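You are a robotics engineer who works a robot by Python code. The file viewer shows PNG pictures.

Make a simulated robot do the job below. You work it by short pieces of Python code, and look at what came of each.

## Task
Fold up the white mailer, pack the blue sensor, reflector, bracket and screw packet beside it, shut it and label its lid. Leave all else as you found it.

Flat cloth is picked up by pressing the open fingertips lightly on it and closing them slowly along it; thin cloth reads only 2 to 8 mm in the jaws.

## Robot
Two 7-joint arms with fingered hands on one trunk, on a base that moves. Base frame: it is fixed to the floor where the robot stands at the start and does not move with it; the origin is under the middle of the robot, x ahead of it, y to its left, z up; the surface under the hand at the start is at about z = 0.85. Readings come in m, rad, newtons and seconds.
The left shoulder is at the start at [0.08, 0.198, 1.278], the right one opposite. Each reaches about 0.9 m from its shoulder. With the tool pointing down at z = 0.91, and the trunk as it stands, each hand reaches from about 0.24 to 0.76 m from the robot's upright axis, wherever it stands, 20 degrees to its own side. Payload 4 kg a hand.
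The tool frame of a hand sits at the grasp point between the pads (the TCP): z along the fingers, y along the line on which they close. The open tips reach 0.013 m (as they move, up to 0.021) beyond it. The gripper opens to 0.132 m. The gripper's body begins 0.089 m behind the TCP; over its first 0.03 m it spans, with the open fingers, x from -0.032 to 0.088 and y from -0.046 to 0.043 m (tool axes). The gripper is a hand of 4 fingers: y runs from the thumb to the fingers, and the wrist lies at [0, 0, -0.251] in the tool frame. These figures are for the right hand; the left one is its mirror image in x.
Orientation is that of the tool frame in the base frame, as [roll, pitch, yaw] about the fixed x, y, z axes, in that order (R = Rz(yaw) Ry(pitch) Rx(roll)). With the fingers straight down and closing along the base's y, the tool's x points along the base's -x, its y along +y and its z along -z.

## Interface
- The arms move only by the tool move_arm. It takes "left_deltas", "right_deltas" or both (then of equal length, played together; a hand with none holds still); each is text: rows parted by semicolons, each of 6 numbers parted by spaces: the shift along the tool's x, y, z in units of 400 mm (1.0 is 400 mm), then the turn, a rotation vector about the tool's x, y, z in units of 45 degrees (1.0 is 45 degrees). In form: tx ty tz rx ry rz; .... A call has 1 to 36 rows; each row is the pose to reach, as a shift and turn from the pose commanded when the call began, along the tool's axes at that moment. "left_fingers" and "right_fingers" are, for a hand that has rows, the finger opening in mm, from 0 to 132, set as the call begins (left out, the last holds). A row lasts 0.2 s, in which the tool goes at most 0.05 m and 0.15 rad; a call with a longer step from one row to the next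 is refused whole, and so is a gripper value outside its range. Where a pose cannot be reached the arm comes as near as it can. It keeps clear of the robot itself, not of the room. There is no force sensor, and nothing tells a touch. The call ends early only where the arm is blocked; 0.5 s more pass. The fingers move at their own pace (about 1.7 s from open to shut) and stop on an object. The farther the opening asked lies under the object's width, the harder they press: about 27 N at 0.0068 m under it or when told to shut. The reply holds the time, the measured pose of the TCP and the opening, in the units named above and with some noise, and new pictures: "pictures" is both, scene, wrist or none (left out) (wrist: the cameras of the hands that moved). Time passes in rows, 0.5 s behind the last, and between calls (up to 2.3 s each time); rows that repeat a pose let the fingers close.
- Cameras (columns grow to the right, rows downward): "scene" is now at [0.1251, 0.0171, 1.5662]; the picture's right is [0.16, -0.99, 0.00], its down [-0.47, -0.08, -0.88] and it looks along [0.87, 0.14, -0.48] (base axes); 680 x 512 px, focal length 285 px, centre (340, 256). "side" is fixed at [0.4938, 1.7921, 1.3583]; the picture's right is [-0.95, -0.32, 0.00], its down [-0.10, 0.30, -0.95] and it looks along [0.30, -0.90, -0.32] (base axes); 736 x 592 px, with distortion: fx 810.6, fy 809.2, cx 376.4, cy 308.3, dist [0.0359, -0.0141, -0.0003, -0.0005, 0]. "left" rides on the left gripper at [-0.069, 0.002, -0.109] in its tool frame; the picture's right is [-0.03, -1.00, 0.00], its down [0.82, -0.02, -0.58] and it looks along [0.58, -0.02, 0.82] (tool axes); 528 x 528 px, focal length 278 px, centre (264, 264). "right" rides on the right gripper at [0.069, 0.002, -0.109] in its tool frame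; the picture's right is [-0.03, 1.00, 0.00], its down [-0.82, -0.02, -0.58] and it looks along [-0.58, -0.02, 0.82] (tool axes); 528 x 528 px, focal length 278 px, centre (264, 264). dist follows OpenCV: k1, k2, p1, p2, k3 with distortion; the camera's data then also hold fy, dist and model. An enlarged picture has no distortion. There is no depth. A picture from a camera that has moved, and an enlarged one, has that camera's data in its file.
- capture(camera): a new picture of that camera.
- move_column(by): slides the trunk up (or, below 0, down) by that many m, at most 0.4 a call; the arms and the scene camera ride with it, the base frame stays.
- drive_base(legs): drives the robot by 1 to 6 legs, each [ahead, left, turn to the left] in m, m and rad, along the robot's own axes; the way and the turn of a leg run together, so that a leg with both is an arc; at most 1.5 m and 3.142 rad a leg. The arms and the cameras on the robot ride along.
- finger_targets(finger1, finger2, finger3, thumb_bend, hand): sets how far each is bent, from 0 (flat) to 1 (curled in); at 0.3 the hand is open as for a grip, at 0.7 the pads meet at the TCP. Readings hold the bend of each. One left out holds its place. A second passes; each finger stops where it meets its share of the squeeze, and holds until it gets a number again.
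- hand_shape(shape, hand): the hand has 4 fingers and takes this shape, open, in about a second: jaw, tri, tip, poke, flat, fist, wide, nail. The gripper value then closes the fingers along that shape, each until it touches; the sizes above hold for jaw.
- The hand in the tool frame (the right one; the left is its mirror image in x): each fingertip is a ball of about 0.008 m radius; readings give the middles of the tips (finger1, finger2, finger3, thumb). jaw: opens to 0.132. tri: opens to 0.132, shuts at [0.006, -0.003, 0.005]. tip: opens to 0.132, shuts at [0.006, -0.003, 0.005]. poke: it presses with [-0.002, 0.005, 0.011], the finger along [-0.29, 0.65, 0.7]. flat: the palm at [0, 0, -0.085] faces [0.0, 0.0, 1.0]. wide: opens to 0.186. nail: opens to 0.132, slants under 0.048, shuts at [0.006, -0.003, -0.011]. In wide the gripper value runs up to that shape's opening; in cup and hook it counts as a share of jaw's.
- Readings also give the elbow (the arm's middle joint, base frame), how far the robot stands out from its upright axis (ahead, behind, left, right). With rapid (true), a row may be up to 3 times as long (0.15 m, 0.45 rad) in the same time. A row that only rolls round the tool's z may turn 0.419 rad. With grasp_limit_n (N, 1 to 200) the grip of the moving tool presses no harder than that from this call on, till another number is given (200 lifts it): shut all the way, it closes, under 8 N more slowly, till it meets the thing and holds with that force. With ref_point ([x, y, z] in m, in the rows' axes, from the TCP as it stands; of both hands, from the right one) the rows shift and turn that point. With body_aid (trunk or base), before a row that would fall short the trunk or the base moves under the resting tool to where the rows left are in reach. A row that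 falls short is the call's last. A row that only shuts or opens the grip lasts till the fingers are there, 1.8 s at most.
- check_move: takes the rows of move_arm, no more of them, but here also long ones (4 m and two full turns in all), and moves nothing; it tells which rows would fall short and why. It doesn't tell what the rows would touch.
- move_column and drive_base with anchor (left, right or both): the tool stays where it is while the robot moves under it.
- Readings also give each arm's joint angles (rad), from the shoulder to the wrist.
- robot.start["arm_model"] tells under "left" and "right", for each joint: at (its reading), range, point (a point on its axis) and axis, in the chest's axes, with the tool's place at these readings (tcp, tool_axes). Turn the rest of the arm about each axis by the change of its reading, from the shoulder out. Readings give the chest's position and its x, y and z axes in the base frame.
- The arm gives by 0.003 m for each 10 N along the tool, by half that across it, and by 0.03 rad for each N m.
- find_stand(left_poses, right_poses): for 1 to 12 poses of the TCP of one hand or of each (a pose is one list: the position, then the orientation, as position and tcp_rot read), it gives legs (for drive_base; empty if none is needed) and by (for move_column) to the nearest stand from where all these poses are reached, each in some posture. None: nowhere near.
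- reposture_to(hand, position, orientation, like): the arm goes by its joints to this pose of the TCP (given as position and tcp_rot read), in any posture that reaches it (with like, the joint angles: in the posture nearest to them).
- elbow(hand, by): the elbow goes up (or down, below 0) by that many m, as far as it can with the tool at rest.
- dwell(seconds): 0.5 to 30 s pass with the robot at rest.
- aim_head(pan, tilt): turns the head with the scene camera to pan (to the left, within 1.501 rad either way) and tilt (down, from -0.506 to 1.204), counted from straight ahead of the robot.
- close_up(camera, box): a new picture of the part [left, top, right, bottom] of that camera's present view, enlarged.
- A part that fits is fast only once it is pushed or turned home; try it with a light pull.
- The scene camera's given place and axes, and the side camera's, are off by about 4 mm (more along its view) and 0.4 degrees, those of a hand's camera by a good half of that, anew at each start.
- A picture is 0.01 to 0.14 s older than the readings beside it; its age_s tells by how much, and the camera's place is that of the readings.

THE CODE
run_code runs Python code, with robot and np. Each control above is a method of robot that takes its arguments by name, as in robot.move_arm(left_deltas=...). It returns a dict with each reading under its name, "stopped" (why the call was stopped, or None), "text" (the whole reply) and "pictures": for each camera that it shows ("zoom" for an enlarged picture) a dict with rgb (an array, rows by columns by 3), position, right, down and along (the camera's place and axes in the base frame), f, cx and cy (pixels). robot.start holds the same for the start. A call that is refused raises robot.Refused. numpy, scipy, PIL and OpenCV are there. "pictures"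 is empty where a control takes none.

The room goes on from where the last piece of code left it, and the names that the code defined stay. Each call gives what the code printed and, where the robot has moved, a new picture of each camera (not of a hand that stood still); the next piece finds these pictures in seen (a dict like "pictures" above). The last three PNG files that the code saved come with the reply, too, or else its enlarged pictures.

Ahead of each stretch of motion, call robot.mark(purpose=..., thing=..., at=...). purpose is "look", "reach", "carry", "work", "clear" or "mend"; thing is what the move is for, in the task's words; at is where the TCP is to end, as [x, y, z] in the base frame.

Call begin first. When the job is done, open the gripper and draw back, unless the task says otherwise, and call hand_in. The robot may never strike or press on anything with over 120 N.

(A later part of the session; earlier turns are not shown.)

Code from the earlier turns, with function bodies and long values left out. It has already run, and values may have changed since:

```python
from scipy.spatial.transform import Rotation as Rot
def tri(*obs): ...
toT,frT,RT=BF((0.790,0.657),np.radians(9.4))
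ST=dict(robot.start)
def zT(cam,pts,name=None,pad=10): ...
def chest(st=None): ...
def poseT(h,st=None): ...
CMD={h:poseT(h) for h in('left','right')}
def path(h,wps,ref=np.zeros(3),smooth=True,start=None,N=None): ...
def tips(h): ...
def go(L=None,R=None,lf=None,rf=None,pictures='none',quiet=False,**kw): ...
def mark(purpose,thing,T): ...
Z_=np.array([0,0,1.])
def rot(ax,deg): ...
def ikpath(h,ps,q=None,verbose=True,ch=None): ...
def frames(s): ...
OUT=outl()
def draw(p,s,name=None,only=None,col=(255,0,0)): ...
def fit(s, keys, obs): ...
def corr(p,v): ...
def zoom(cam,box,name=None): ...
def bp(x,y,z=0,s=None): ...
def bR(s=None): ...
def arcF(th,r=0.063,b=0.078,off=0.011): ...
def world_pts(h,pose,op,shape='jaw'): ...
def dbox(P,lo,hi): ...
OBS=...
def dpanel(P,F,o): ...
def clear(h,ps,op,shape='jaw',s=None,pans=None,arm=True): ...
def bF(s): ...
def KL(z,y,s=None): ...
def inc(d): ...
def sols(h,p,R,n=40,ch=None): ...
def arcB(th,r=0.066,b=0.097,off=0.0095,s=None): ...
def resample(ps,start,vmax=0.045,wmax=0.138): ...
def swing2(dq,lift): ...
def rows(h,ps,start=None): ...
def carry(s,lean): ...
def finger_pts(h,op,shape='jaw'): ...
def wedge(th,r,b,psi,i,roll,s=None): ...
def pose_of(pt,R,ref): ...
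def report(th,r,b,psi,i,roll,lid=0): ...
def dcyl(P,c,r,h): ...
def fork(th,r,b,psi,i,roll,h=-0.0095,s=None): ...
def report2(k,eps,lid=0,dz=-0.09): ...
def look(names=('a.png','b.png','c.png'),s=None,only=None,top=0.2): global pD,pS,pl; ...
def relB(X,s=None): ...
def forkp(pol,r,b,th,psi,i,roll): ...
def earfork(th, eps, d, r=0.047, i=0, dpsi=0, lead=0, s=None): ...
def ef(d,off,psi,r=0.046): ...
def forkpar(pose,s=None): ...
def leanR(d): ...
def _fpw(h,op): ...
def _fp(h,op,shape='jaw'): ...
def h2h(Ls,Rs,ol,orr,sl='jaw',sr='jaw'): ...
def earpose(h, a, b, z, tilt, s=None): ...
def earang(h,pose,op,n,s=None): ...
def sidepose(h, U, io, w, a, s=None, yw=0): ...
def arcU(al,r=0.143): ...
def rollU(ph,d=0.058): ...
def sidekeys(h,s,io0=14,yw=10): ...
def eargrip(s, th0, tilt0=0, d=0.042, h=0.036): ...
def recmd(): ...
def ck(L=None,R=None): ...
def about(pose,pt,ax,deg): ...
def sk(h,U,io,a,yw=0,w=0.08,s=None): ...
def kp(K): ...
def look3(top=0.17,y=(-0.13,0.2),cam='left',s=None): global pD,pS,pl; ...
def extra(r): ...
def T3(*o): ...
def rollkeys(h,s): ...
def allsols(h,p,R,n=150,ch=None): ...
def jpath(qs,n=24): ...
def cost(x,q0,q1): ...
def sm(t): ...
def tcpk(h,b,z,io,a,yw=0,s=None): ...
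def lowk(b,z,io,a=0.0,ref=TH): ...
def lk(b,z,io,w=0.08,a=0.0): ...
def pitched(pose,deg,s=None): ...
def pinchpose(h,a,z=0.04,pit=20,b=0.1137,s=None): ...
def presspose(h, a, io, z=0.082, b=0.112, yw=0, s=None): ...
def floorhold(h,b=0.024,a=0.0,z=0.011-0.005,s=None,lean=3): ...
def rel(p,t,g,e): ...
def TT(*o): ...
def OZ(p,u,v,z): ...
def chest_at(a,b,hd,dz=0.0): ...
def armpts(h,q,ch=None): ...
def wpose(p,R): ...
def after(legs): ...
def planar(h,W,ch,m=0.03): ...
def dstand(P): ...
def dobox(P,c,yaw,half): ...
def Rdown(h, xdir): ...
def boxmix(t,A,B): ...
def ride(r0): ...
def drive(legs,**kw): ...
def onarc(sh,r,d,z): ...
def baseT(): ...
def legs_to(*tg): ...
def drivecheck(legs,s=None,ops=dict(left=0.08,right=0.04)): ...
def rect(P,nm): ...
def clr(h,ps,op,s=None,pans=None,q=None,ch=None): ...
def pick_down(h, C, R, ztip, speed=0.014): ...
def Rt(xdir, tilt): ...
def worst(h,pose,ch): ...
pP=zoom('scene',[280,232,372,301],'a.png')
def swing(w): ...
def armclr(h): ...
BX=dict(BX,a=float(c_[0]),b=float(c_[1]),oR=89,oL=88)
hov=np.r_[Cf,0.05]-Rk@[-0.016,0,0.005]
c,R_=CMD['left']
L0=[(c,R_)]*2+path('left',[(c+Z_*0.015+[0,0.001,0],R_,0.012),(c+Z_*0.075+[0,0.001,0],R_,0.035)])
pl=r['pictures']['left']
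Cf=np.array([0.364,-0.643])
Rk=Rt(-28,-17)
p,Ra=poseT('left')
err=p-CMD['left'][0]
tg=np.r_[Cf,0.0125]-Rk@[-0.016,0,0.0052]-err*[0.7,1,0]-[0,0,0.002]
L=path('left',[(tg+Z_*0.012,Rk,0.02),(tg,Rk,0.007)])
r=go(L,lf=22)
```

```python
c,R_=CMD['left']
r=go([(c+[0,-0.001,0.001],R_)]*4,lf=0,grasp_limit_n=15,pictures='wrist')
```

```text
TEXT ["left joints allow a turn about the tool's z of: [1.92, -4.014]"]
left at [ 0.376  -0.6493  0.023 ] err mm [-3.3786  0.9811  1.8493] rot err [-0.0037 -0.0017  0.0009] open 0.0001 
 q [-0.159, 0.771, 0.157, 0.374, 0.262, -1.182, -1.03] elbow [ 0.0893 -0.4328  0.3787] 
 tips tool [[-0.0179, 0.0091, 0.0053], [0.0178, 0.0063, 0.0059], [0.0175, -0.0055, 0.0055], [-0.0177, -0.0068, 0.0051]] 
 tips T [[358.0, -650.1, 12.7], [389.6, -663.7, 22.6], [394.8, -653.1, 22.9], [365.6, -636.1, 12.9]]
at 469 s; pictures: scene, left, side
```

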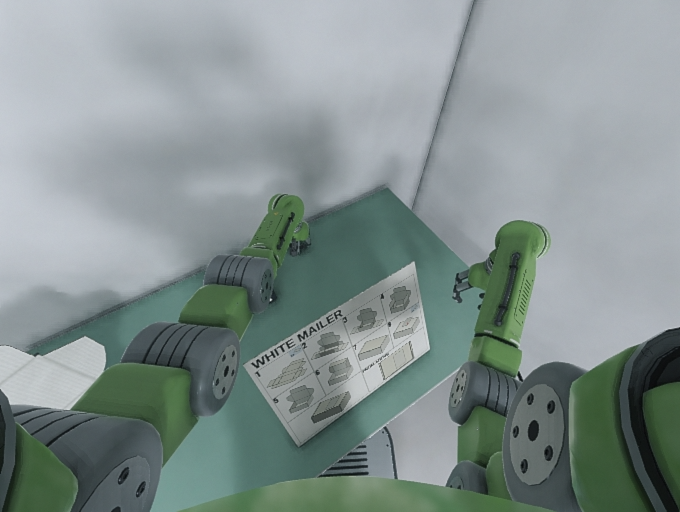

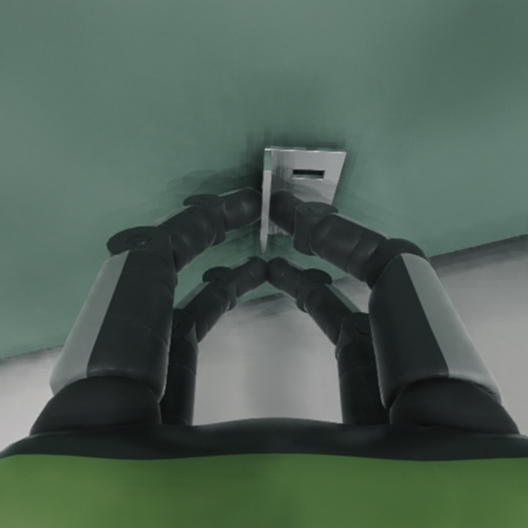

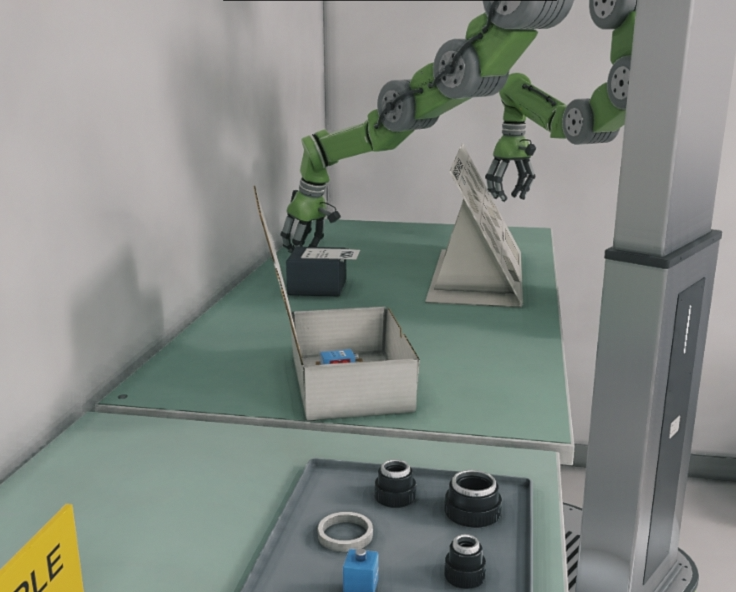

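```python
c,R_=CMD['left'];pin=np.array([-0.0178,0.001,0.0052])
for xd,aa,bb in[(110,-0.021,0.040),(110,-0.018,0.040),(110,-0.021,0.03)]:
    Rkb=Rt(xd,-17);tgb=bp(aa,bb,0.0158)-Rkb@pin
    W=[(c+Z_*0.015,R_,0.008),(c+[0,0.004,0.08],R_,0.03),((0.36,-0.56,0.17),Rt(-18,-10),0.045),((0.32,-0.40,0.21),Rt(0,-2),0.045),((0.215,-0.17,0.185),Rt(45,0),0.045),(bp(-0.015,0.0,0.135),Rt(95,-10),0.04),(tgb+Z_*0.06,Rkb,0.03)]
    L=path('left',W);Q=clr('left',L,0.004)
    L2=path('left',[(tgb,Rkb,0.015)],start=L[-1]);Q2=clr('left',L2,0.012,q=Q[-1,:7])
ck(L+L2);print([worst('left',L[i],chest()) for i in range(4,16,2)])
```

```text
left 26 rows, ik err 0.0001 q2 min -0.75 end [ 1.41 -0.5   1.22  0.98  0.34 -1.87  0.04] {'table': '11@0', 'front': '26@25', 'eFL': '33@25', 'oL': '36@25', 'gL': '31@25', 'iL': '30@25'}
left 4 rows, ik err 0.0 q2 min -0.48 end [ 1.41 -0.43  1.06  0.91  0.25 -1.68 -0.01] {'table': '8@3', 'base': '5@3', 'front': '-2@3', 'back': '40@3', 'eFL': '31@0', 'eBL': '33@3', 'oL': '34@3', 'gL': '32@0', 'iL': '30@0'}
left 26 rows, ik err 0.0001 q2 min -0.75 end [ 1.41 -0.49  1.21  0.97  0.34 -1.87  0.05] {'table': '11@0', 'front': '28@25', 'eFL': '33@25', 'oL': '36@25', 'gL': '31@25', 'iL': '30@25'}
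left 4 rows, ik err 0.0 q2 min -0.47 end [ 1.41 -0.41  1.06  0.91  0.25 -1.68 -0.  ] {'table': '8@3', 'base': '5@3', 'front': '1@3', 'back': '37@3', 'lid': '38@2', 'eFL': '31@0', 'eBL': '33@3', 'oL': '34@3', 'gL': '32@0', 'iL': '30@0'}
left 25 rows, ik err 0.0001 q2 min -0.75 end [ 1.39 -0.52  1.23  1.    0.34 -1.88  0.07] {'table': '11@0', 'front': '26@24', 'iL': '40@24'}
left 4 rows, ik err 0.0 q2 min -0.51 end [ 1.39 -0.45  1.07  0.93  0.25 -1.69  0.02] {'table': '8@3', 'base': '5@3', 'front': '-2@3', 'back': '40@3', 'iL': '40@0'}
29 rows: every row is in reach
['47..102(0.589)', '23..104(0.541)', '10..113(0.498)', '3..90(0.460)', '10..78(0.418)', '34..89(0.389)']
at 469 s; pictures: scene, side
```

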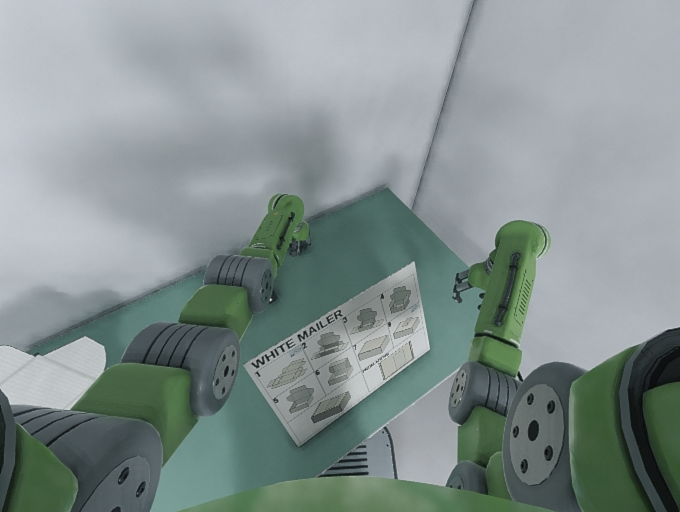

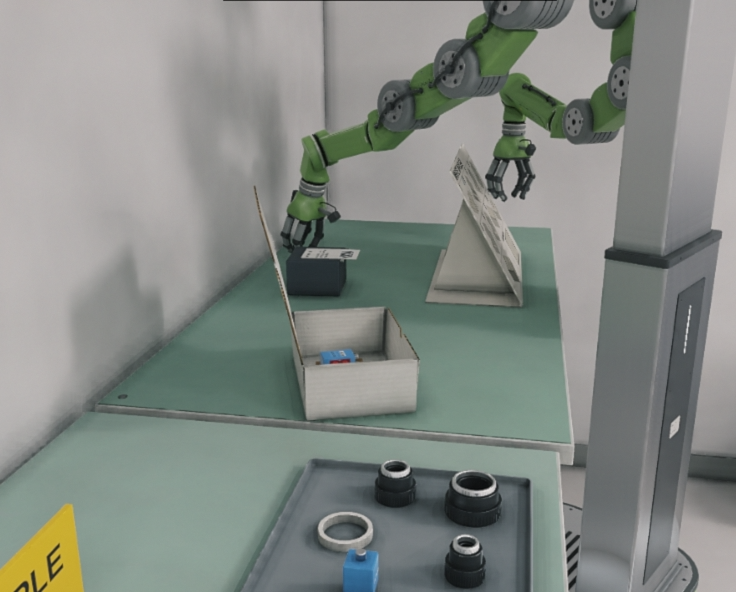

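```python
bB=bR(BX)[:,1]
Rkb=rot(bB,5)@Rt(110,-16);tgb=bp(-0.020,0.040,0.0162)-Rkb@pin;print(relB(tgb-0.251*Rkb[:,2]))
W=[(c+Z_*0.015,R_,0.008),(c+[0,0.004,0.08],R_,0.03),((0.36,-0.56,0.17),Rt(-18,-9),0.045),((0.32,-0.40,0.21),Rt(0,1),0.045),((0.235,-0.17,0.175),Rt(45,6),0.045),(bp(0.0,0.0,0.128),rot(bB,5)@Rt(95,-4),0.04),(tgb+Z_*0.055,Rkb,0.03)]
L=path('left',W);Q=clr('left',L,0.004);print(Q[:,1].round(2))
L2=path('left',[(tgb,Rkb,0.015)],start=L[-1]);Q2=clr('left',L2,0.012,q=Q[-1,:7])
```

```text
[ 0.0009 -0.0135  0.2665]
left 26 rows, ik err 0.0001 q2 min -0.53 end [ 1.39 -0.42  1.26  0.82  0.34 -1.93  0.08] {'table': '11@0', 'front': '28@25', 'lid': '22@20', 'tuck': '37@19', 'eFL': '32@25', 'eBL': '38@25', 'oL': '36@25', 'gL': '31@25', 'iL': '29@25', 'fR': '18@18'}
[ 0.83  0.78  0.66  0.59  0.53  0.41  0.31  0.22  0.12  0.04 -0.05 -0.16 -0.26 -0.35 -0.41 -0.46 -0.49 -0.52 -0.53 -0.53 -0.51 -0.48 -0.44 -0.43 -0.43 -0.42]
left 4 rows, ik err 0.0 q2 min -0.41 end [ 1.39 -0.35  1.11  0.76  0.26 -1.76  0.03] {'table': '7@3', 'base': '4@3', 'front': '3@3', 'back': '34@3', 'lid': '35@2', 'eFL': '31@0', 'eBL': '33@3', 'oL': '34@3', 'gL': '32@0', 'iL': '30@0'}
at 469 s; pictures: none, as the robot has not moved
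```

```python
W=[(c+Z_*0.015,R_,0.008),(c+[0,0.004,0.08],R_,0.03),((0.36,-0.56,0.17),Rt(-18,-9),0.045),((0.32,-0.40,0.21),Rt(0,1),0.045),((0.228,-0.17,0.175),Rt(45,6),0.045),(bp(-0.010,0.0,0.13),rot(bB,5)@Rt(95,-4),0.04),(tgb+Z_*0.05,Rkb,0.03)]
L=path('left',W);Q=clr('left',L,0.004)
mark('carry','bracket',tgb)
r=go(L,pictures='both');armclr('left')
```

```text
left 26 rows, ik err 0.0001 q2 min -0.58 end [ 1.39 -0.41  1.21  0.84  0.34 -1.93  0.08] {'table': '11@0', 'front': '24@25', 'lid': '35@20', 'eFL': '31@25', 'eBL': '37@25', 'oL': '36@25', 'gL': '31@25', 'iL': '29@25', 'fR': '27@18'}
TEXT ["left joints allow a turn about the tool's z of: [3.142, -2.967]"]
left at [0.0748 0.0903 0.073 ] err mm [-4.9097  1.2653 -3.1544] rot err [-0.0027 -0.0051 -0.0031] open 0.0001 
 q [1.407, -0.431, 1.213, 0.878, 0.351, -1.934, 0.061] elbow [-0.0775 -0.2056  0.3265] 
 tips tool [[-0.0184, 0.0068, 0.0055], [0.0186, 0.0055, 0.0058], [0.0175, -0.0055, 0.0055], [-0.0173, -0.0067, 0.0051]] 
 tips T [[85.8, 77.1, 62.2], [73.3, 110.5, 72.0], [63.3, 105.7, 72.9], [72.9, 73.4, 64.0]]
arm-stand mm 108.0 trunk [-0.834, 0.006]
at 475 s; pictures: scene, left, side
```

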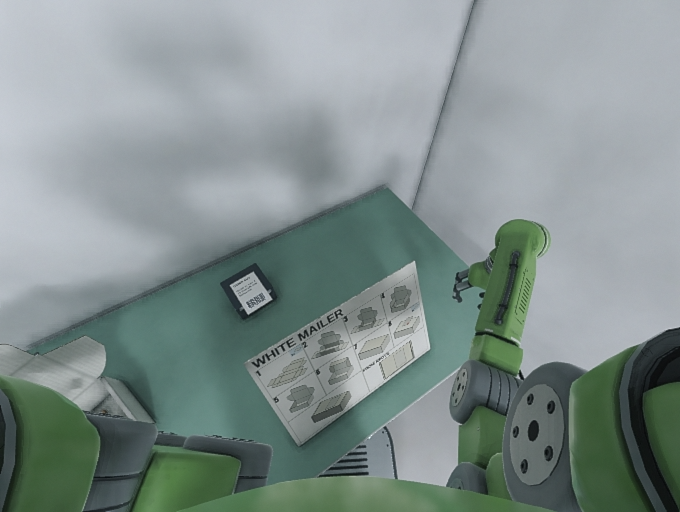

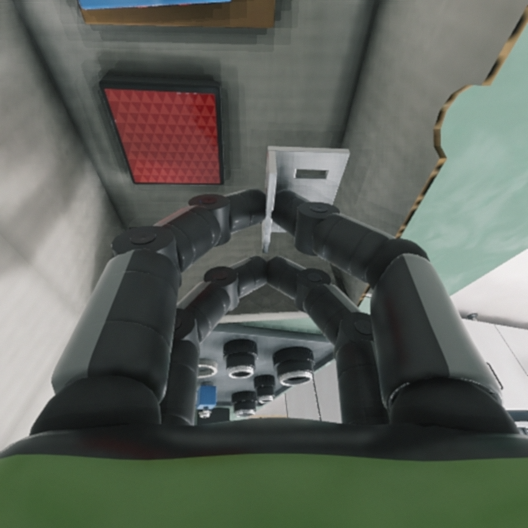

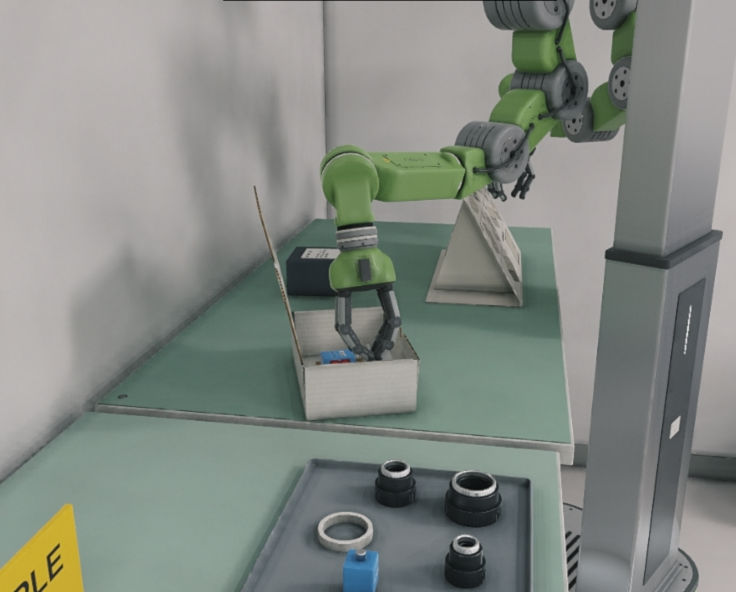

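```python
pl=r['pictures']['left']
for nm,u,v,z in[('rf1',222,86,0.011),('rf2',224,184,0.011),('rf3',99,83,0.011),('front floor',365,70,0.003),('front top',440,160,0.079),('front top2',405,240,0.079)]:print(nm,relB(OZ(pl,u,v,z)).round(4))
p,Ra=poseT('left');err=p-CMD['left'][0]
tg=bp(-0.0185,0.040,0.0165)-Rkb@pin-err
L=path('left',[(tg+Z_*0.03,Rkb,0.02),(tg+Z_*0.010,Rkb,0.02),(tg,Rkb,0.006)]);Q=clr('left',[(a+err,b) for a,b in L],0.002)
mark('carry','bracket',tg)
r=go(L);print(relB(tips('left')).round(4))
```

```text
rf1 [-0.0061  0.0115  0.011 ]
rf2 [-0.0022  0.0658  0.011 ]
rf3 [0.0495 0.0102 0.011 ]
front floor [-0.0768  0.0074  0.003 ]
front top [-0.0802  0.0111  0.079 ]
front top2 [-0.0849  0.0501  0.079 ]
left 4 rows, ik err 0.0001 q2 min -0.38 end [ 1.38 -0.34  1.07  0.81  0.27 -1.78  0.04] {'table': '8@3', 'base': '5@3', 'front': '8@3', 'back': '36@3', 'lid': '37@1', 'eFL': '31@0', 'eBL': '33@3', 'oL': '34@3', 'gL': '34@0', 'iL': '30@0'}
TEXT ["left joints allow a turn about the tool's z of: [2.967, -2.967]"]
left at [0.0829 0.0877 0.0286] err mm [-3.039  -0.5546 -1.0087] rot err [-0.003  -0.0042 -0.0028] open 0.0001 
 q [1.388, -0.361, 1.093, 0.819, 0.281, -1.794, 0.042] elbow [-0.073  -0.2004  0.3154] 
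 tips tool [[-0.0184, 0.0068, 0.0055], [0.0186, 0.0055, 0.0058], [0.0175, -0.0055, 0.0055], [-0.0173, -0.0067, 0.0051]] 
 tips T [[94.0, 74.5, 17.8], [81.5, 107.9, 27.6], [71.5, 103.1, 28.5], [81.1, 70.8, 19.6]]
[[-0.0116  0.0371  0.0178]
 [-0.012   0.0728  0.0276]
 [-0.023   0.0717  0.0285]
 [-0.025   0.0381  0.0196]]
at 476 s; pictures: scene, left, side
```

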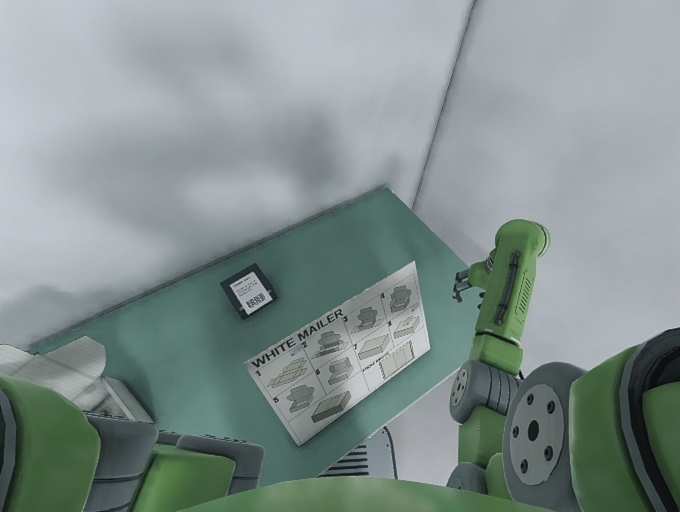

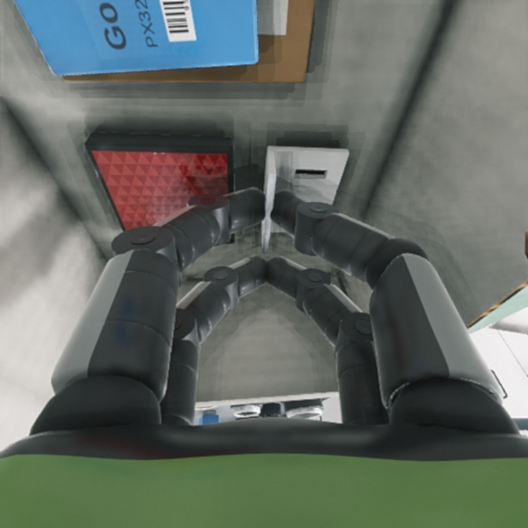

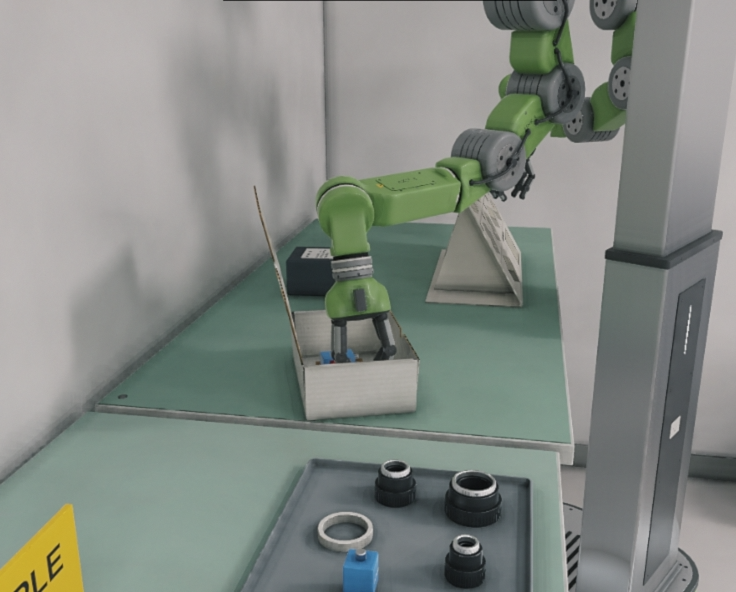

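```python
c,R_=CMD['left']
mark('clear','bracket',c+Z_*0.08)
r=go([(c-Z_*0.0015,R_)]*2,lf=10,pictures='wrist')
look(top=0.3)
```

```text
TEXT ["left joints allow a turn about the tool's z of: [2.967, -2.967]"]
left at [0.0841 0.0864 0.0273] err mm [-1.8375 -1.8685 -0.8087] rot err [-0.0027 -0.0051 -0.0031] open 0.0061 
 q [1.386, -0.358, 1.087, 0.815, 0.279, -1.789, 0.042] elbow [-0.071  -0.2024  0.3133] 
 tips tool [[-0.0182, 0.0098, 0.004], [0.0178, 0.0088, 0.005], [0.0178, -0.0091, 0.0047], [-0.0174, -0.011, 0.0046]] 
 tips T [[98.2, 74.0, 17.7], [86.1, 106.8, 26.6], [69.4, 100.7, 28.4], [78.4, 67.9, 19.1]]
at 477 s; pictures: scene, left, side, a.png, b.png
```

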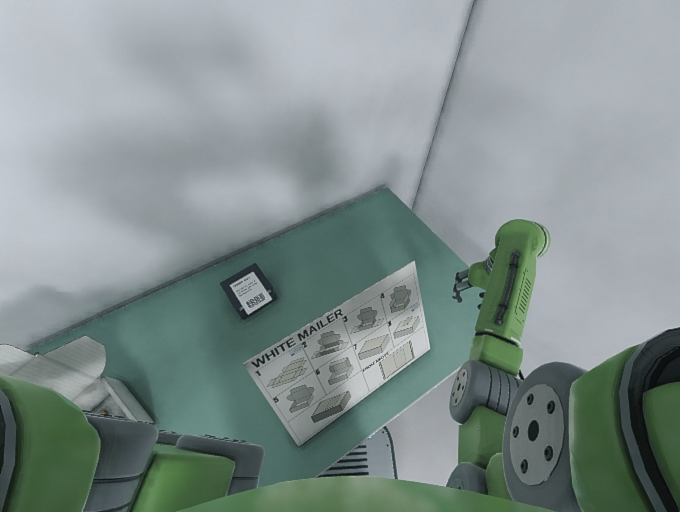

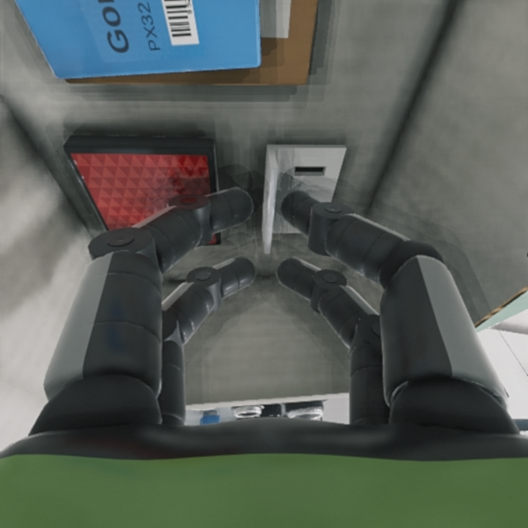

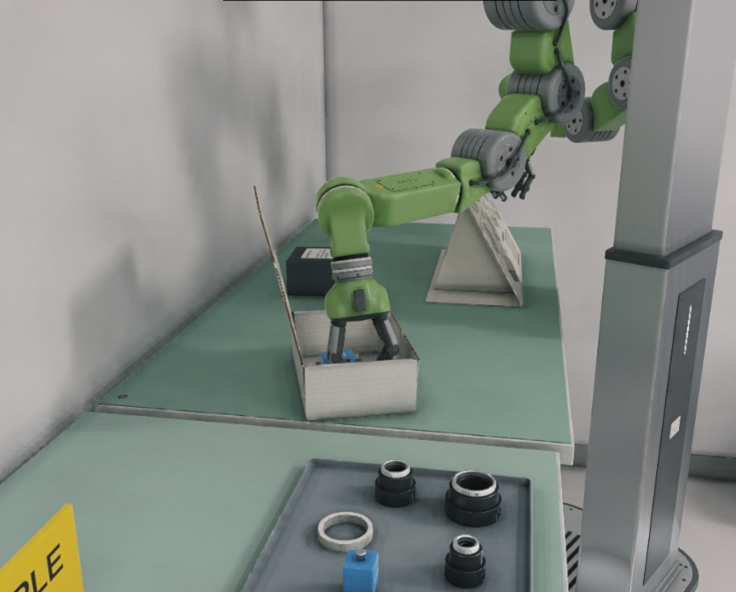

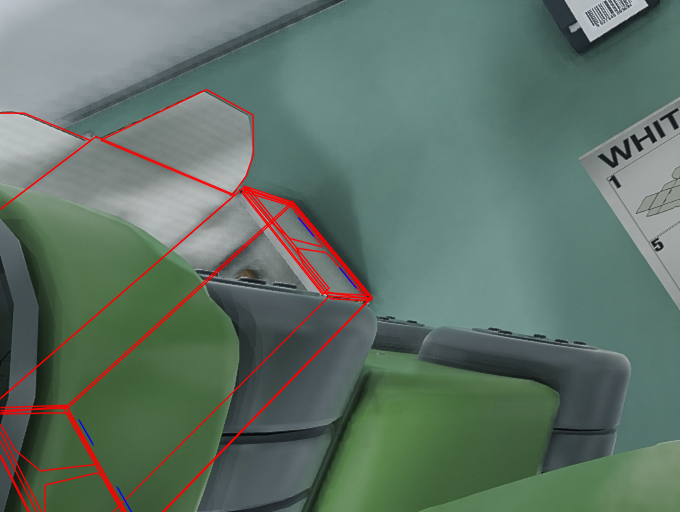

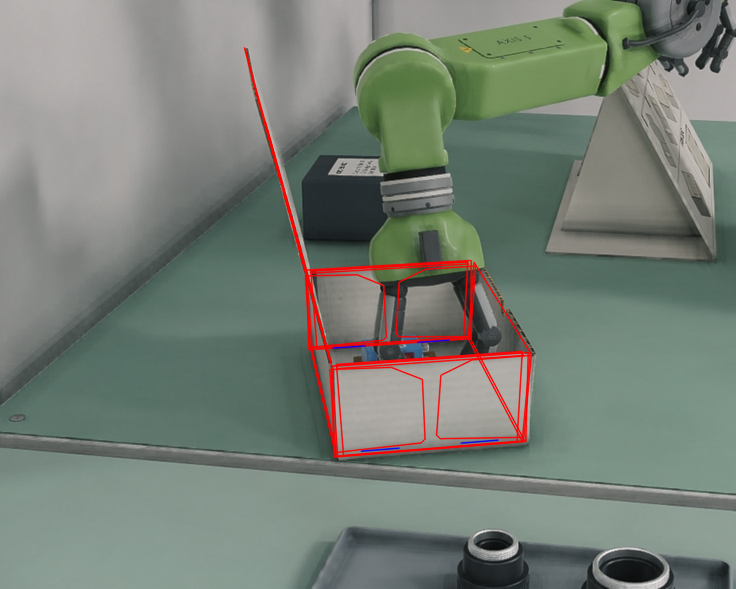

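```python
def tuckpose(s,lam,u0=0.036,b0=-0.078,back=0.0):
    F=frames(s)['tuck'];X,Y,Zn=F[:3,0],F[:3,1],F[:3,2];l=np.radians(lam)
    z=Y*np.cos(l)-X*np.sin(l);x=X*np.cos(l)+Y*np.sin(l);R=np.stack([x,np.cross(z,x),z],1)
    return F[:3,3]+X*u0+Y*b0-z*(0.005+back),R
def handclr(h,pose,op,s,keys=None):
    P,r_=world_pts(h,pose,op);F=frames(s);return {k:int(round(1000*(dpanel(P,F[k],OUT[k])-r_).min())) for k in (keys or OUT) if (dpanel(P,F[k],OUT[k])-r_).min()<0.03}
for lam in(10,20,30):
    print('lam',lam)
    c,R_=CMD['left']
    p0=tuckpose(BX,lam,back=0.06)
    L=path('left',[(c+Z_*0.03,R_,0.015),(c+Z_*0.09,R_,0.04),(bp(-0.01,-0.06,0.2),Rot.from_rotvec(0.5*Rot.from_matrix(p0[1]@R_.T).as_rotvec()).as_matrix()@R_,0.045),(bp(0.06,-0.15,0.275),p0[1],0.045),(p0[0],p0[1],0.03)])
    Q=clr('left',L,0.03)
    q=Q[-1,:7]
    for tau in(0,25,50,75,100):
        s=dict(BX,tuck=tau,lid=BX['lid']+min(tau,45)/45*20);ps=tuckpose(s,lam)
        Qp=ikpath('left',path('left',[(ps[0],ps[1],0.02)],start=L[-1]),q=q,verbose=False);q=Qp[-1,:7];L=[ps]
        A,ra=armpts('left',q);print(tau,q.round(2),Qp[-1,7].round(4),handclr('left',ps,0.003,s),'stand',int(1000*(OBS['stand'](A)-ra).min()))
```

```text
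lam 10
left 14 rows, ik err 0.0002 q2 min -0.67 end [ 0.49  0.19  0.98  0.31 -0.3  -2.57  0.99] {'table': '23@0', 'wall': '27@13', 'arm-wall': '28@13', 'base': '20@0', 'front': '6@0', 'back': '24@0', 'lid': '24@0', 'tuck': '31@12', 'eFL': '34@1', 'eBL': '34@1', 'oL': '37@0', 'gL': '36@2', 'iL': '33@1', 'fR': '36@12'}
0 [ 0.6   0.08  1.05  0.35 -0.49 -2.35  0.8 ] 0.0 {'lid': 12, 'tuck': 0, 'fR': 15} stand 83
25 [ 0.55 -0.32  1.23  0.66 -0.57 -2.28  1.29] 0.0 {'lid': 11, 'tuck': 0, 'fR': 16} stand 50
50 [ 0.5  -0.53  1.2   0.86 -0.66 -2.24  1.87] 0.0 {'lid': 11, 'tuck': 0, 'fR': 18} stand 37
75 [ 0.49 -0.51  1.08  0.9  -0.74 -2.22  2.34] 0.0 {'lid': 11, 'tuck': 0, 'fR': 17} stand 34
100 [ 0.49 -0.41  0.93  0.88 -0.78 -2.24  2.84] 0.0 {'lid': 6, 'tuck': 0, 'fR': 5} stand 35
lam 20
left 13 rows, ik err 0.0002 q2 min -0.67 end [ 0.52  0.18  1.07  0.36 -0.14 -2.62  0.95] {'table': '23@0', 'wall': '21@12', 'arm-wall': '21@12', 'base': '20@0', 'front': '6@0', 'back': '24@0', 'lid': '24@0', 'tuck': '28@11', 'eFL': '34@1', 'eBL': '34@1', 'oL': '37@0', 'gL': '35@2', 'iL': '33@1'}
0 [ 0.63  0.08  1.09  0.43 -0.31 -2.4   0.76] 0.0 {'lid': 13, 'tuck': 0, 'fR': 25} stand 91
25 [ 0.57 -0.45  1.31  0.82 -0.5  -2.19  1.14] 0.0 {'lid': 12, 'tuck': 0, 'fR': 23} stand 56
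50 [ 0.49 -0.72  1.25  1.06 -0.71 -2.03  1.69] 0.0 {'lid': 12, 'tuck': 0, 'fR': 21} stand 40
75 [ 0.47 -0.69  1.11  1.07 -0.87 -1.98  2.18] 0.0 {'lid': 11, 'tuck': 0, 'fR': 19} stand 37
100 [ 0.48 -0.55  0.92  1.   -0.99 -2.02  2.72] 0.0 {'lid': 8, 'tuck': 0, 'fR': 10} stand 34
lam 30
left 13 rows, ik err 0.0002 q2 min -0.67 end [ 0.58  0.19  1.15  0.38  0.06 -2.69  0.96] {'table': '23@0', 'wall': '19@12', 'arm-wall': '19@12', 'base': '20@0', 'front': '6@0', 'back': '24@0', 'lid': '24@0', 'tuck': '25@11', 'eFL': '34@1', 'eBL': '34@1', 'oL': '37@0', 'gL': '34@2', 'iL': '33@1'}
0 [ 0.67  0.09  1.12  0.49 -0.11 -2.47  0.75] 0.0 {'lid': 14, 'tuck': 0, 'fR': 25} stand 102
25 [ 0.6  -0.54  1.35  1.01 -0.38 -2.13  0.99] 0.0 {'lid': 13, 'tuck': 0, 'fR': 24} stand 63
50 [ 0.51 -0.86  1.23  1.31 -0.71 -1.82  1.51] 0.0 {'lid': 13, 'tuck': 0, 'fR': 22} stand 48
75 [ 0.48 -0.82  1.04  1.29 -0.98 -1.73  2.04] 0.0 {'lid': 13, 'tuck': 0, 'fR': 20} stand 38
100 [ 0.49 -0.64  0.83  1.16 -1.18 -1.79  2.63] 0.0001 {'lid': 9, 'tuck': 0, 'fR': 14} stand 41
at 477 s; pictures: none, as the robot has not moved
```

```python
def flappose(h,s,lam,d0=0.036,s0=0.105,back=0.0):
    F=frames(s)['fL' if h=='left' else 'fR'];D=F[:3,0];S=F[:3,1]*(-1 if h=='left' else 1);l=np.radians(lam)
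    z=-S*np.cos(l)-D*np.sin(l);x=(D*np.cos(l)-S*np.sin(l))*(-1 if h=='left' else 1);R=np.stack([x,np.cross(z,x),z],1)
    return F[:3,3]+D*d0+S*s0-z*(0.005+back),R
for tk in(40,55):
  for lam in(25,35,45):
    for d0 in(0.036,0.042):
        out=[]
        for f,lid in((0,0),(60,0),(95,0),(95,52)):
            s=dict(BX,tuck=tk,lid=lid,fL=f,fR=f);out.append(handclr('left',flappose('left',s,lam,d0),0.003,s,['lid','tuck','gL','oL','front','back']))
        s=dict(BX,tuck=tk,lid=52,fL=90,fR=90);out.append(handclr('left',flappose('left',s,lam,d0),0.025,s,['lid','tuck','gL','oL','front','back']))
        print(tk,lam,d0,out)
```

```text
40 25 0.036 [{'lid': 12}, {'lid': 12, 'tuck': 13}, {'lid': 9, 'tuck': -1}, {'lid': 9, 'tuck': -1, 'gL': 11, 'oL': 14, 'front': 28}, {'lid': 10, 'tuck': 1, 'gL': 13, 'oL': 14, 'front': 24}]
40 25 0.042 [{'lid': 18}, {'lid': 18, 'tuck': 18}, {'lid': 15, 'tuck': 4}, {'lid': 15, 'tuck': 4, 'gL': 7, 'oL': 9, 'front': 22}, {'lid': 16, 'tuck': 7, 'gL': 8, 'oL': 9, 'front': 19}]
40 35 0.036 [{'lid': 14}, {'lid': 14, 'tuck': 27}, {'lid': 11, 'tuck': 15}, {'lid': 11, 'tuck': 15, 'gL': 10, 'oL': 12, 'front': 19}, {'lid': 12, 'tuck': 18, 'gL': 12, 'oL': 13, 'front': 16}]
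40 35 0.042 [{'lid': 19}, {'lid': 19}, {'lid': 17, 'tuck': 20}, {'lid': 17, 'tuck': 20, 'gL': 5, 'oL': 7, 'front': 14}, {'lid': 18, 'tuck': 22, 'gL': 8, 'oL': 9, 'front': 11}]
40 45 0.036 [{'lid': 16}, {'lid': 15}, {'lid': 13, 'tuck': 26}, {'lid': 13, 'tuck': 26, 'gL': 7, 'oL': 8, 'front': 8}, {'lid': 14, 'tuck': 28, 'gL': 12, 'oL': 13, 'front': 6}]
40 45 0.042 [{'lid': 21}, {'lid': 21}, {'lid': 19}, {'lid': 19, 'gL': 3, 'oL': 4, 'front': 4}, {'lid': 20, 'gL': 8, 'oL': 9, 'front': 1}]
55 25 0.036 [{'lid': 12}, {'lid': 12, 'tuck': -2}, {'lid': 9, 'tuck': -11}, {'lid': 9, 'tuck': -11, 'gL': 11, 'oL': 14, 'front': 28}, {'lid': 10, 'tuck': -11, 'gL': 13, 'oL': 14, 'front': 24}]
55 25 0.042 [{'lid': 18}, {'lid': 18, 'tuck': 4}, {'lid': 15, 'tuck': -11}, {'lid': 15, 'tuck': -11, 'gL': 7, 'oL': 9, 'front': 22}, {'lid': 16, 'tuck': -9, 'gL': 8, 'oL': 9, 'front': 19}]
55 35 0.036 [{'lid': 14}, {'lid': 14, 'tuck': 11}, {'lid': 11, 'tuck': -3}, {'lid': 11, 'tuck': -3, 'gL': 10, 'oL': 12, 'front': 19}, {'lid': 12, 'tuck': 0, 'gL': 12, 'oL': 13, 'front': 16}]
55 35 0.042 [{'lid': 19}, {'lid': 19, 'tuck': 16}, {'lid': 17, 'tuck': 2}, {'lid': 17, 'tuck': 2, 'gL': 5, 'oL': 7, 'front': 14}, {'lid': 18, 'tuck': 5, 'gL': 8, 'oL': 9, 'front': 11}]
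55 45 0.036 [{'lid': 16}, {'lid': 15, 'tuck': 23}, {'lid': 13, 'tuck': 11}, {'lid': 13, 'tuck': 11, 'gL': 7, 'oL': 8, 'front': 8}, {'lid': 14, 'tuck': 13, 'gL': 12, 'oL': 13, 'front': 6}]
55 45 0.042 [{'lid': 21}, {'lid': 21, 'tuck': 28}, {'lid': 19, 'tuck': 15}, {'lid': 19, 'tuck': 15, 'gL': 3, 'oL': 4, 'front': 4}, {'lid': 20, 'tuck': 18, 'gL': 8, 'oL': 9, 'front': 1}]
at 477 s; pictures: none, as the robot has not moved
```

```python
LAM=14
c,R_=CMD['left'];p0=tuckpose(BX,LAM,back=0.04)
def slerp(Ra,Rb_,t):return Rot.from_rotvec(t*Rot.from_matrix(Rb_@Ra.T).as_rotvec()).as_matrix()@Ra
aA=bR(BX)[:,0]
L0=path('left',[(c+Z_*0.02,R_,0.012),(c+Z_*0.065+aA*0.004,R_,0.03)])
Rmid=rot(Z_,-10)@slerp(R_,p0[1],0.85)
L=path('left',[(bp(0.005,0.02,0.15),slerp(R_,p0[1],0.2),0.045),(bp(0.04,-0.09,0.235),rot(Z_,-8)@slerp(R_,p0[1],0.6),0.045),(bp(0.085,-0.14,0.272),Rmid,0.04),(p0[0],p0[1],0.02)],start=L0[-1])
Q=clr('left',L0+L,[0.01]*len(L0)+[0.032]*len(L));print(Q[:,1].round(2),Q[:,5].round(2));ck(L0+L)
print(relB(p0[0]))
```

```text
left 14 rows, ik err 0.0002 q2 min -0.56 end [ 0.54  0.15  1.    0.41 -0.31 -2.52  0.89] {'table': '19@0', 'wall': '32@13', 'arm-wall': '32@13', 'base': '16@0', 'front': '10@0', 'back': '30@0', 'lid': '22@7', 'tuck': '17@12', 'eFL': '34@0', 'eBL': '35@0', 'oL': '37@0', 'gL': '35@2', 'iL': '32@2', 'fR': '23@8'}
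[-0.35 -0.36 -0.38 -0.39 -0.46 -0.5  -0.55 -0.56 -0.52 -0.44 -0.32 -0.16  0.01  0.15] [-1.82 -1.85 -1.92 -1.99 -2.07 -2.14 -2.21 -2.29 -2.37 -2.43 -2.48 -2.49 -2.52 -2.52]
14 rows: every row is in reach
[ 0.1221 -0.1217  0.27  ]
at 477 s; pictures: scene, side
```

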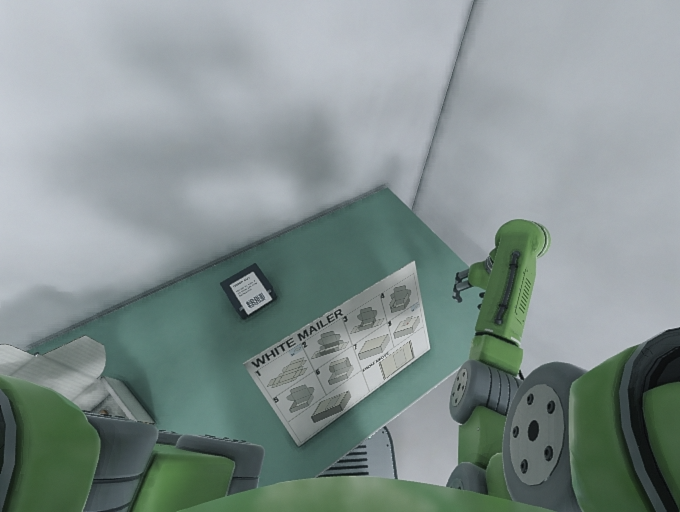

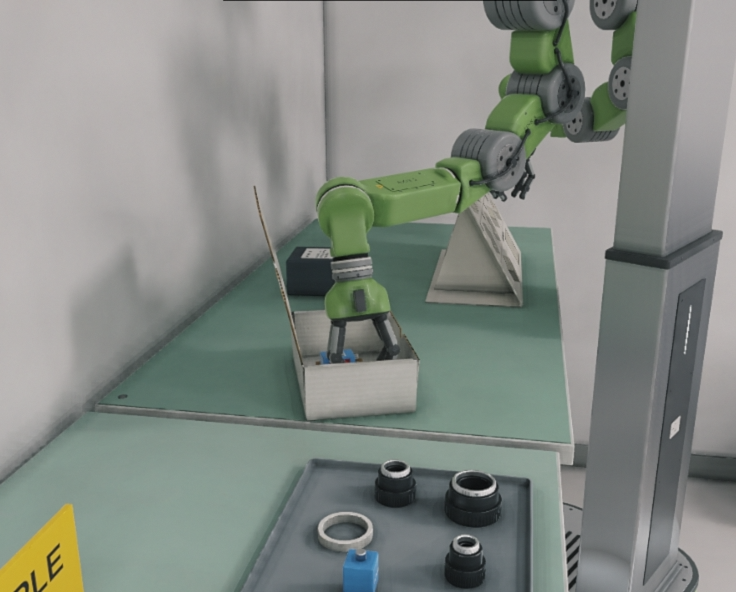

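```python
Rap=rot(Z_,-5)@p0[1]
L=path('left',[(bp(0.003,0.02,0.15),slerp(R_,p0[1],0.2),0.045),(bp(0.033,-0.09,0.235),rot(Z_,-8)@slerp(R_,p0[1],0.6),0.045),(bp(0.082,-0.145,0.272),Rmid,0.04),(p0[0]+Rap[:,2]*-0.003,Rap,0.02)],start=L0[-1])
Q=clr('left',L0+L,[0.01]*len(L0)+[0.034]*len(L))
mark('clear','bracket',L0[-1][0]);r=go(L0,quiet=True)
mark('reach','mailer lid',tuckpose(BX,LAM)[0])
if not r['stopped']:r=go(L,lf=34,pictures='both')
```

```text
left 14 rows, ik err 0.0002 q2 min -0.59 end [ 0.52  0.04  1.07  0.48 -0.41 -2.41  0.75] {'table': '19@0', 'base': '16@0', 'front': '10@0', 'back': '30@0', 'lid': '27@5', 'tuck': '19@13', 'eFL': '34@0', 'eBL': '35@0', 'oL': '37@0', 'gL': '35@2', 'iL': '32@2', 'fR': '27@7'}
TEXT ["left joints allow a turn about the tool's z of: [3.142, -2.967]"]
TEXT ["left joints allow a turn about the tool's z of: [3.84, -2.269]"]
left at [ 0.2714 -0.0321  0.2705] err mm [-3.4651 -0.3254 -0.1966] rot err [-0.0028  0.0008 -0.0012] open 0.0332 
 q [0.518, -0.01, 1.103, 0.508, -0.407, -2.414, 0.74] elbow [ 0.0396 -0.2599  0.3577] 
 tips tool [[-0.0179, 0.0248, 0.005], [0.0181, 0.0256, 0.0051], [0.0181, -0.0248, 0.0053], [-0.0177, -0.0253, 0.0061]] 
 tips T [[290.7, -26.4, 246.9], [296.6, -15.7, 280.8], [249.0, -28.1, 291.8], [243.2, -37.9, 257.9]]
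at 481 s; pictures: scene, left, side
```

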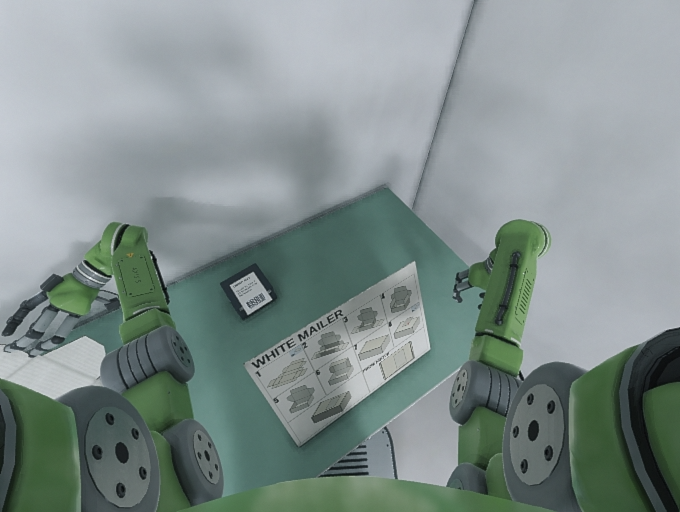

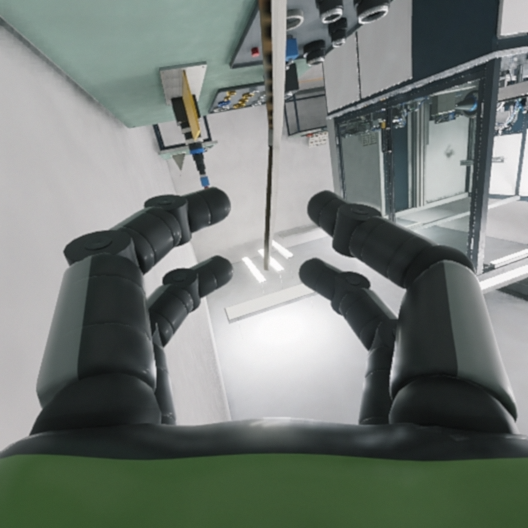

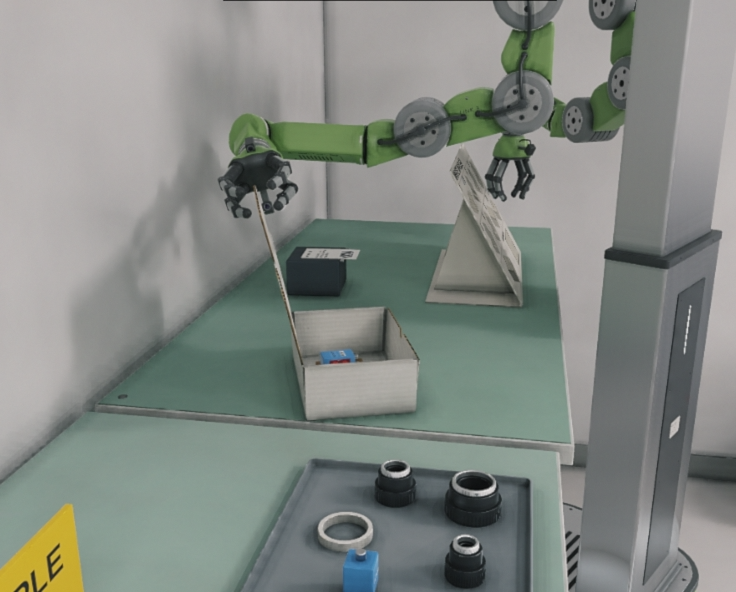

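```python
pl=r['pictures']['left'];pz=zoom('left',[130,0,410,280],'c.png');draw(pz,BX,'a.png',['lid','tuck','fR'])
pD=zT('side',[bp(0.02,0,0.33),bp(0.2,0.15,0.33),bp(-0.1,0.15,0),bp(0.2,0.15,0)]);draw(pD,BX,'b.png')
print(relB(toT(pl['position'])))
```

```text
[ 0.1008 -0.2451  0.231 ]
at 481 s; pictures: c.png, a.png, b.png
```

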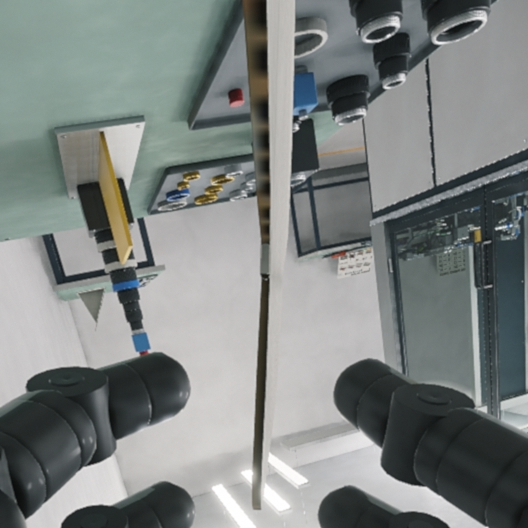

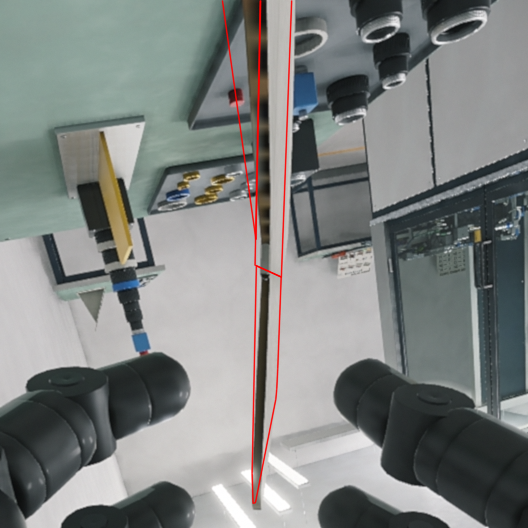

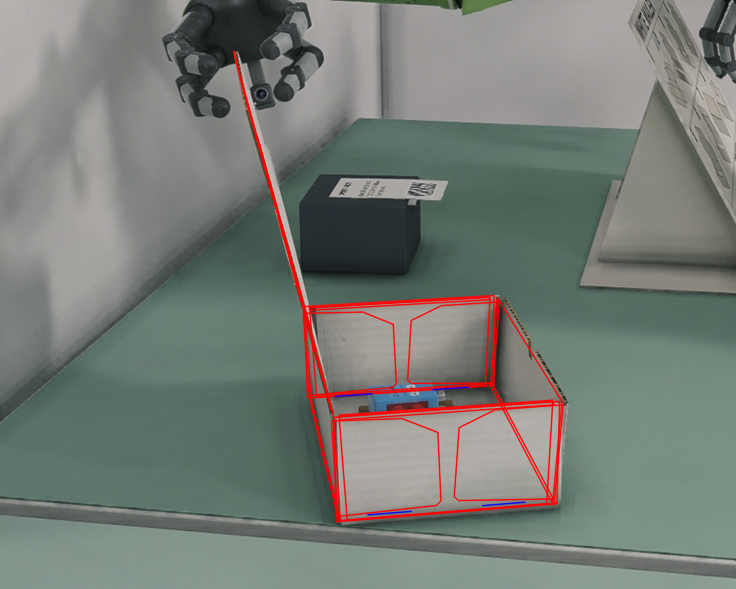

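```python
BX=dict(BX,lid=-9.9,tuck=-2)
p,Ra=poseT('left');errL=p-CMD['left'][0]
p1=tuckpose(BX,LAM,u0=0.038,b0=-0.079)
L=path('left',[(p1[0]-errL,p1[1],0.018)])
mark('reach','mailer lid',p1[0])
r=go(L,lf=18,quiet=True)
r=go([CMD['left']]*6,lf=0,grasp_limit_n=24,pictures='both')
pD=zT('side',[bp(0.02,0,0.33),bp(0.2,0.15,0.33),bp(-0.1,0.15,0),bp(0.2,0.15,0)]);draw(pD,BX,'b.png')
```

```text
TEXT ["left joints allow a turn about the tool's z of: [3.84, -2.269]"]
TEXT ["left joints allow a turn about the tool's z of: [3.84, -2.269]"]
left at [0.2574 0.0052 0.2619] err mm [-4.3151 -0.6563 -1.0559] rot err [-0.0058 -0.0037 -0.0041] open 0.0 
 q [0.611, 0.04, 1.058, 0.476, -0.407, -2.396, 0.737] elbow [ 0.05   -0.2486  0.3562] 
 tips tool [[-0.0181, 0.0063, 0.0052], [0.0174, 0.0064, 0.0049], [0.0178, -0.0062, 0.0052], [-0.0178, -0.0063, 0.0042]] 
 tips T [[258.8, 6.3, 242.1], [263.7, 17.1, 275.6], [252.1, 13.4, 278.9], [247.7, 1.4, 245.6]]
at 485 s; pictures: scene, left, side, b.png
```

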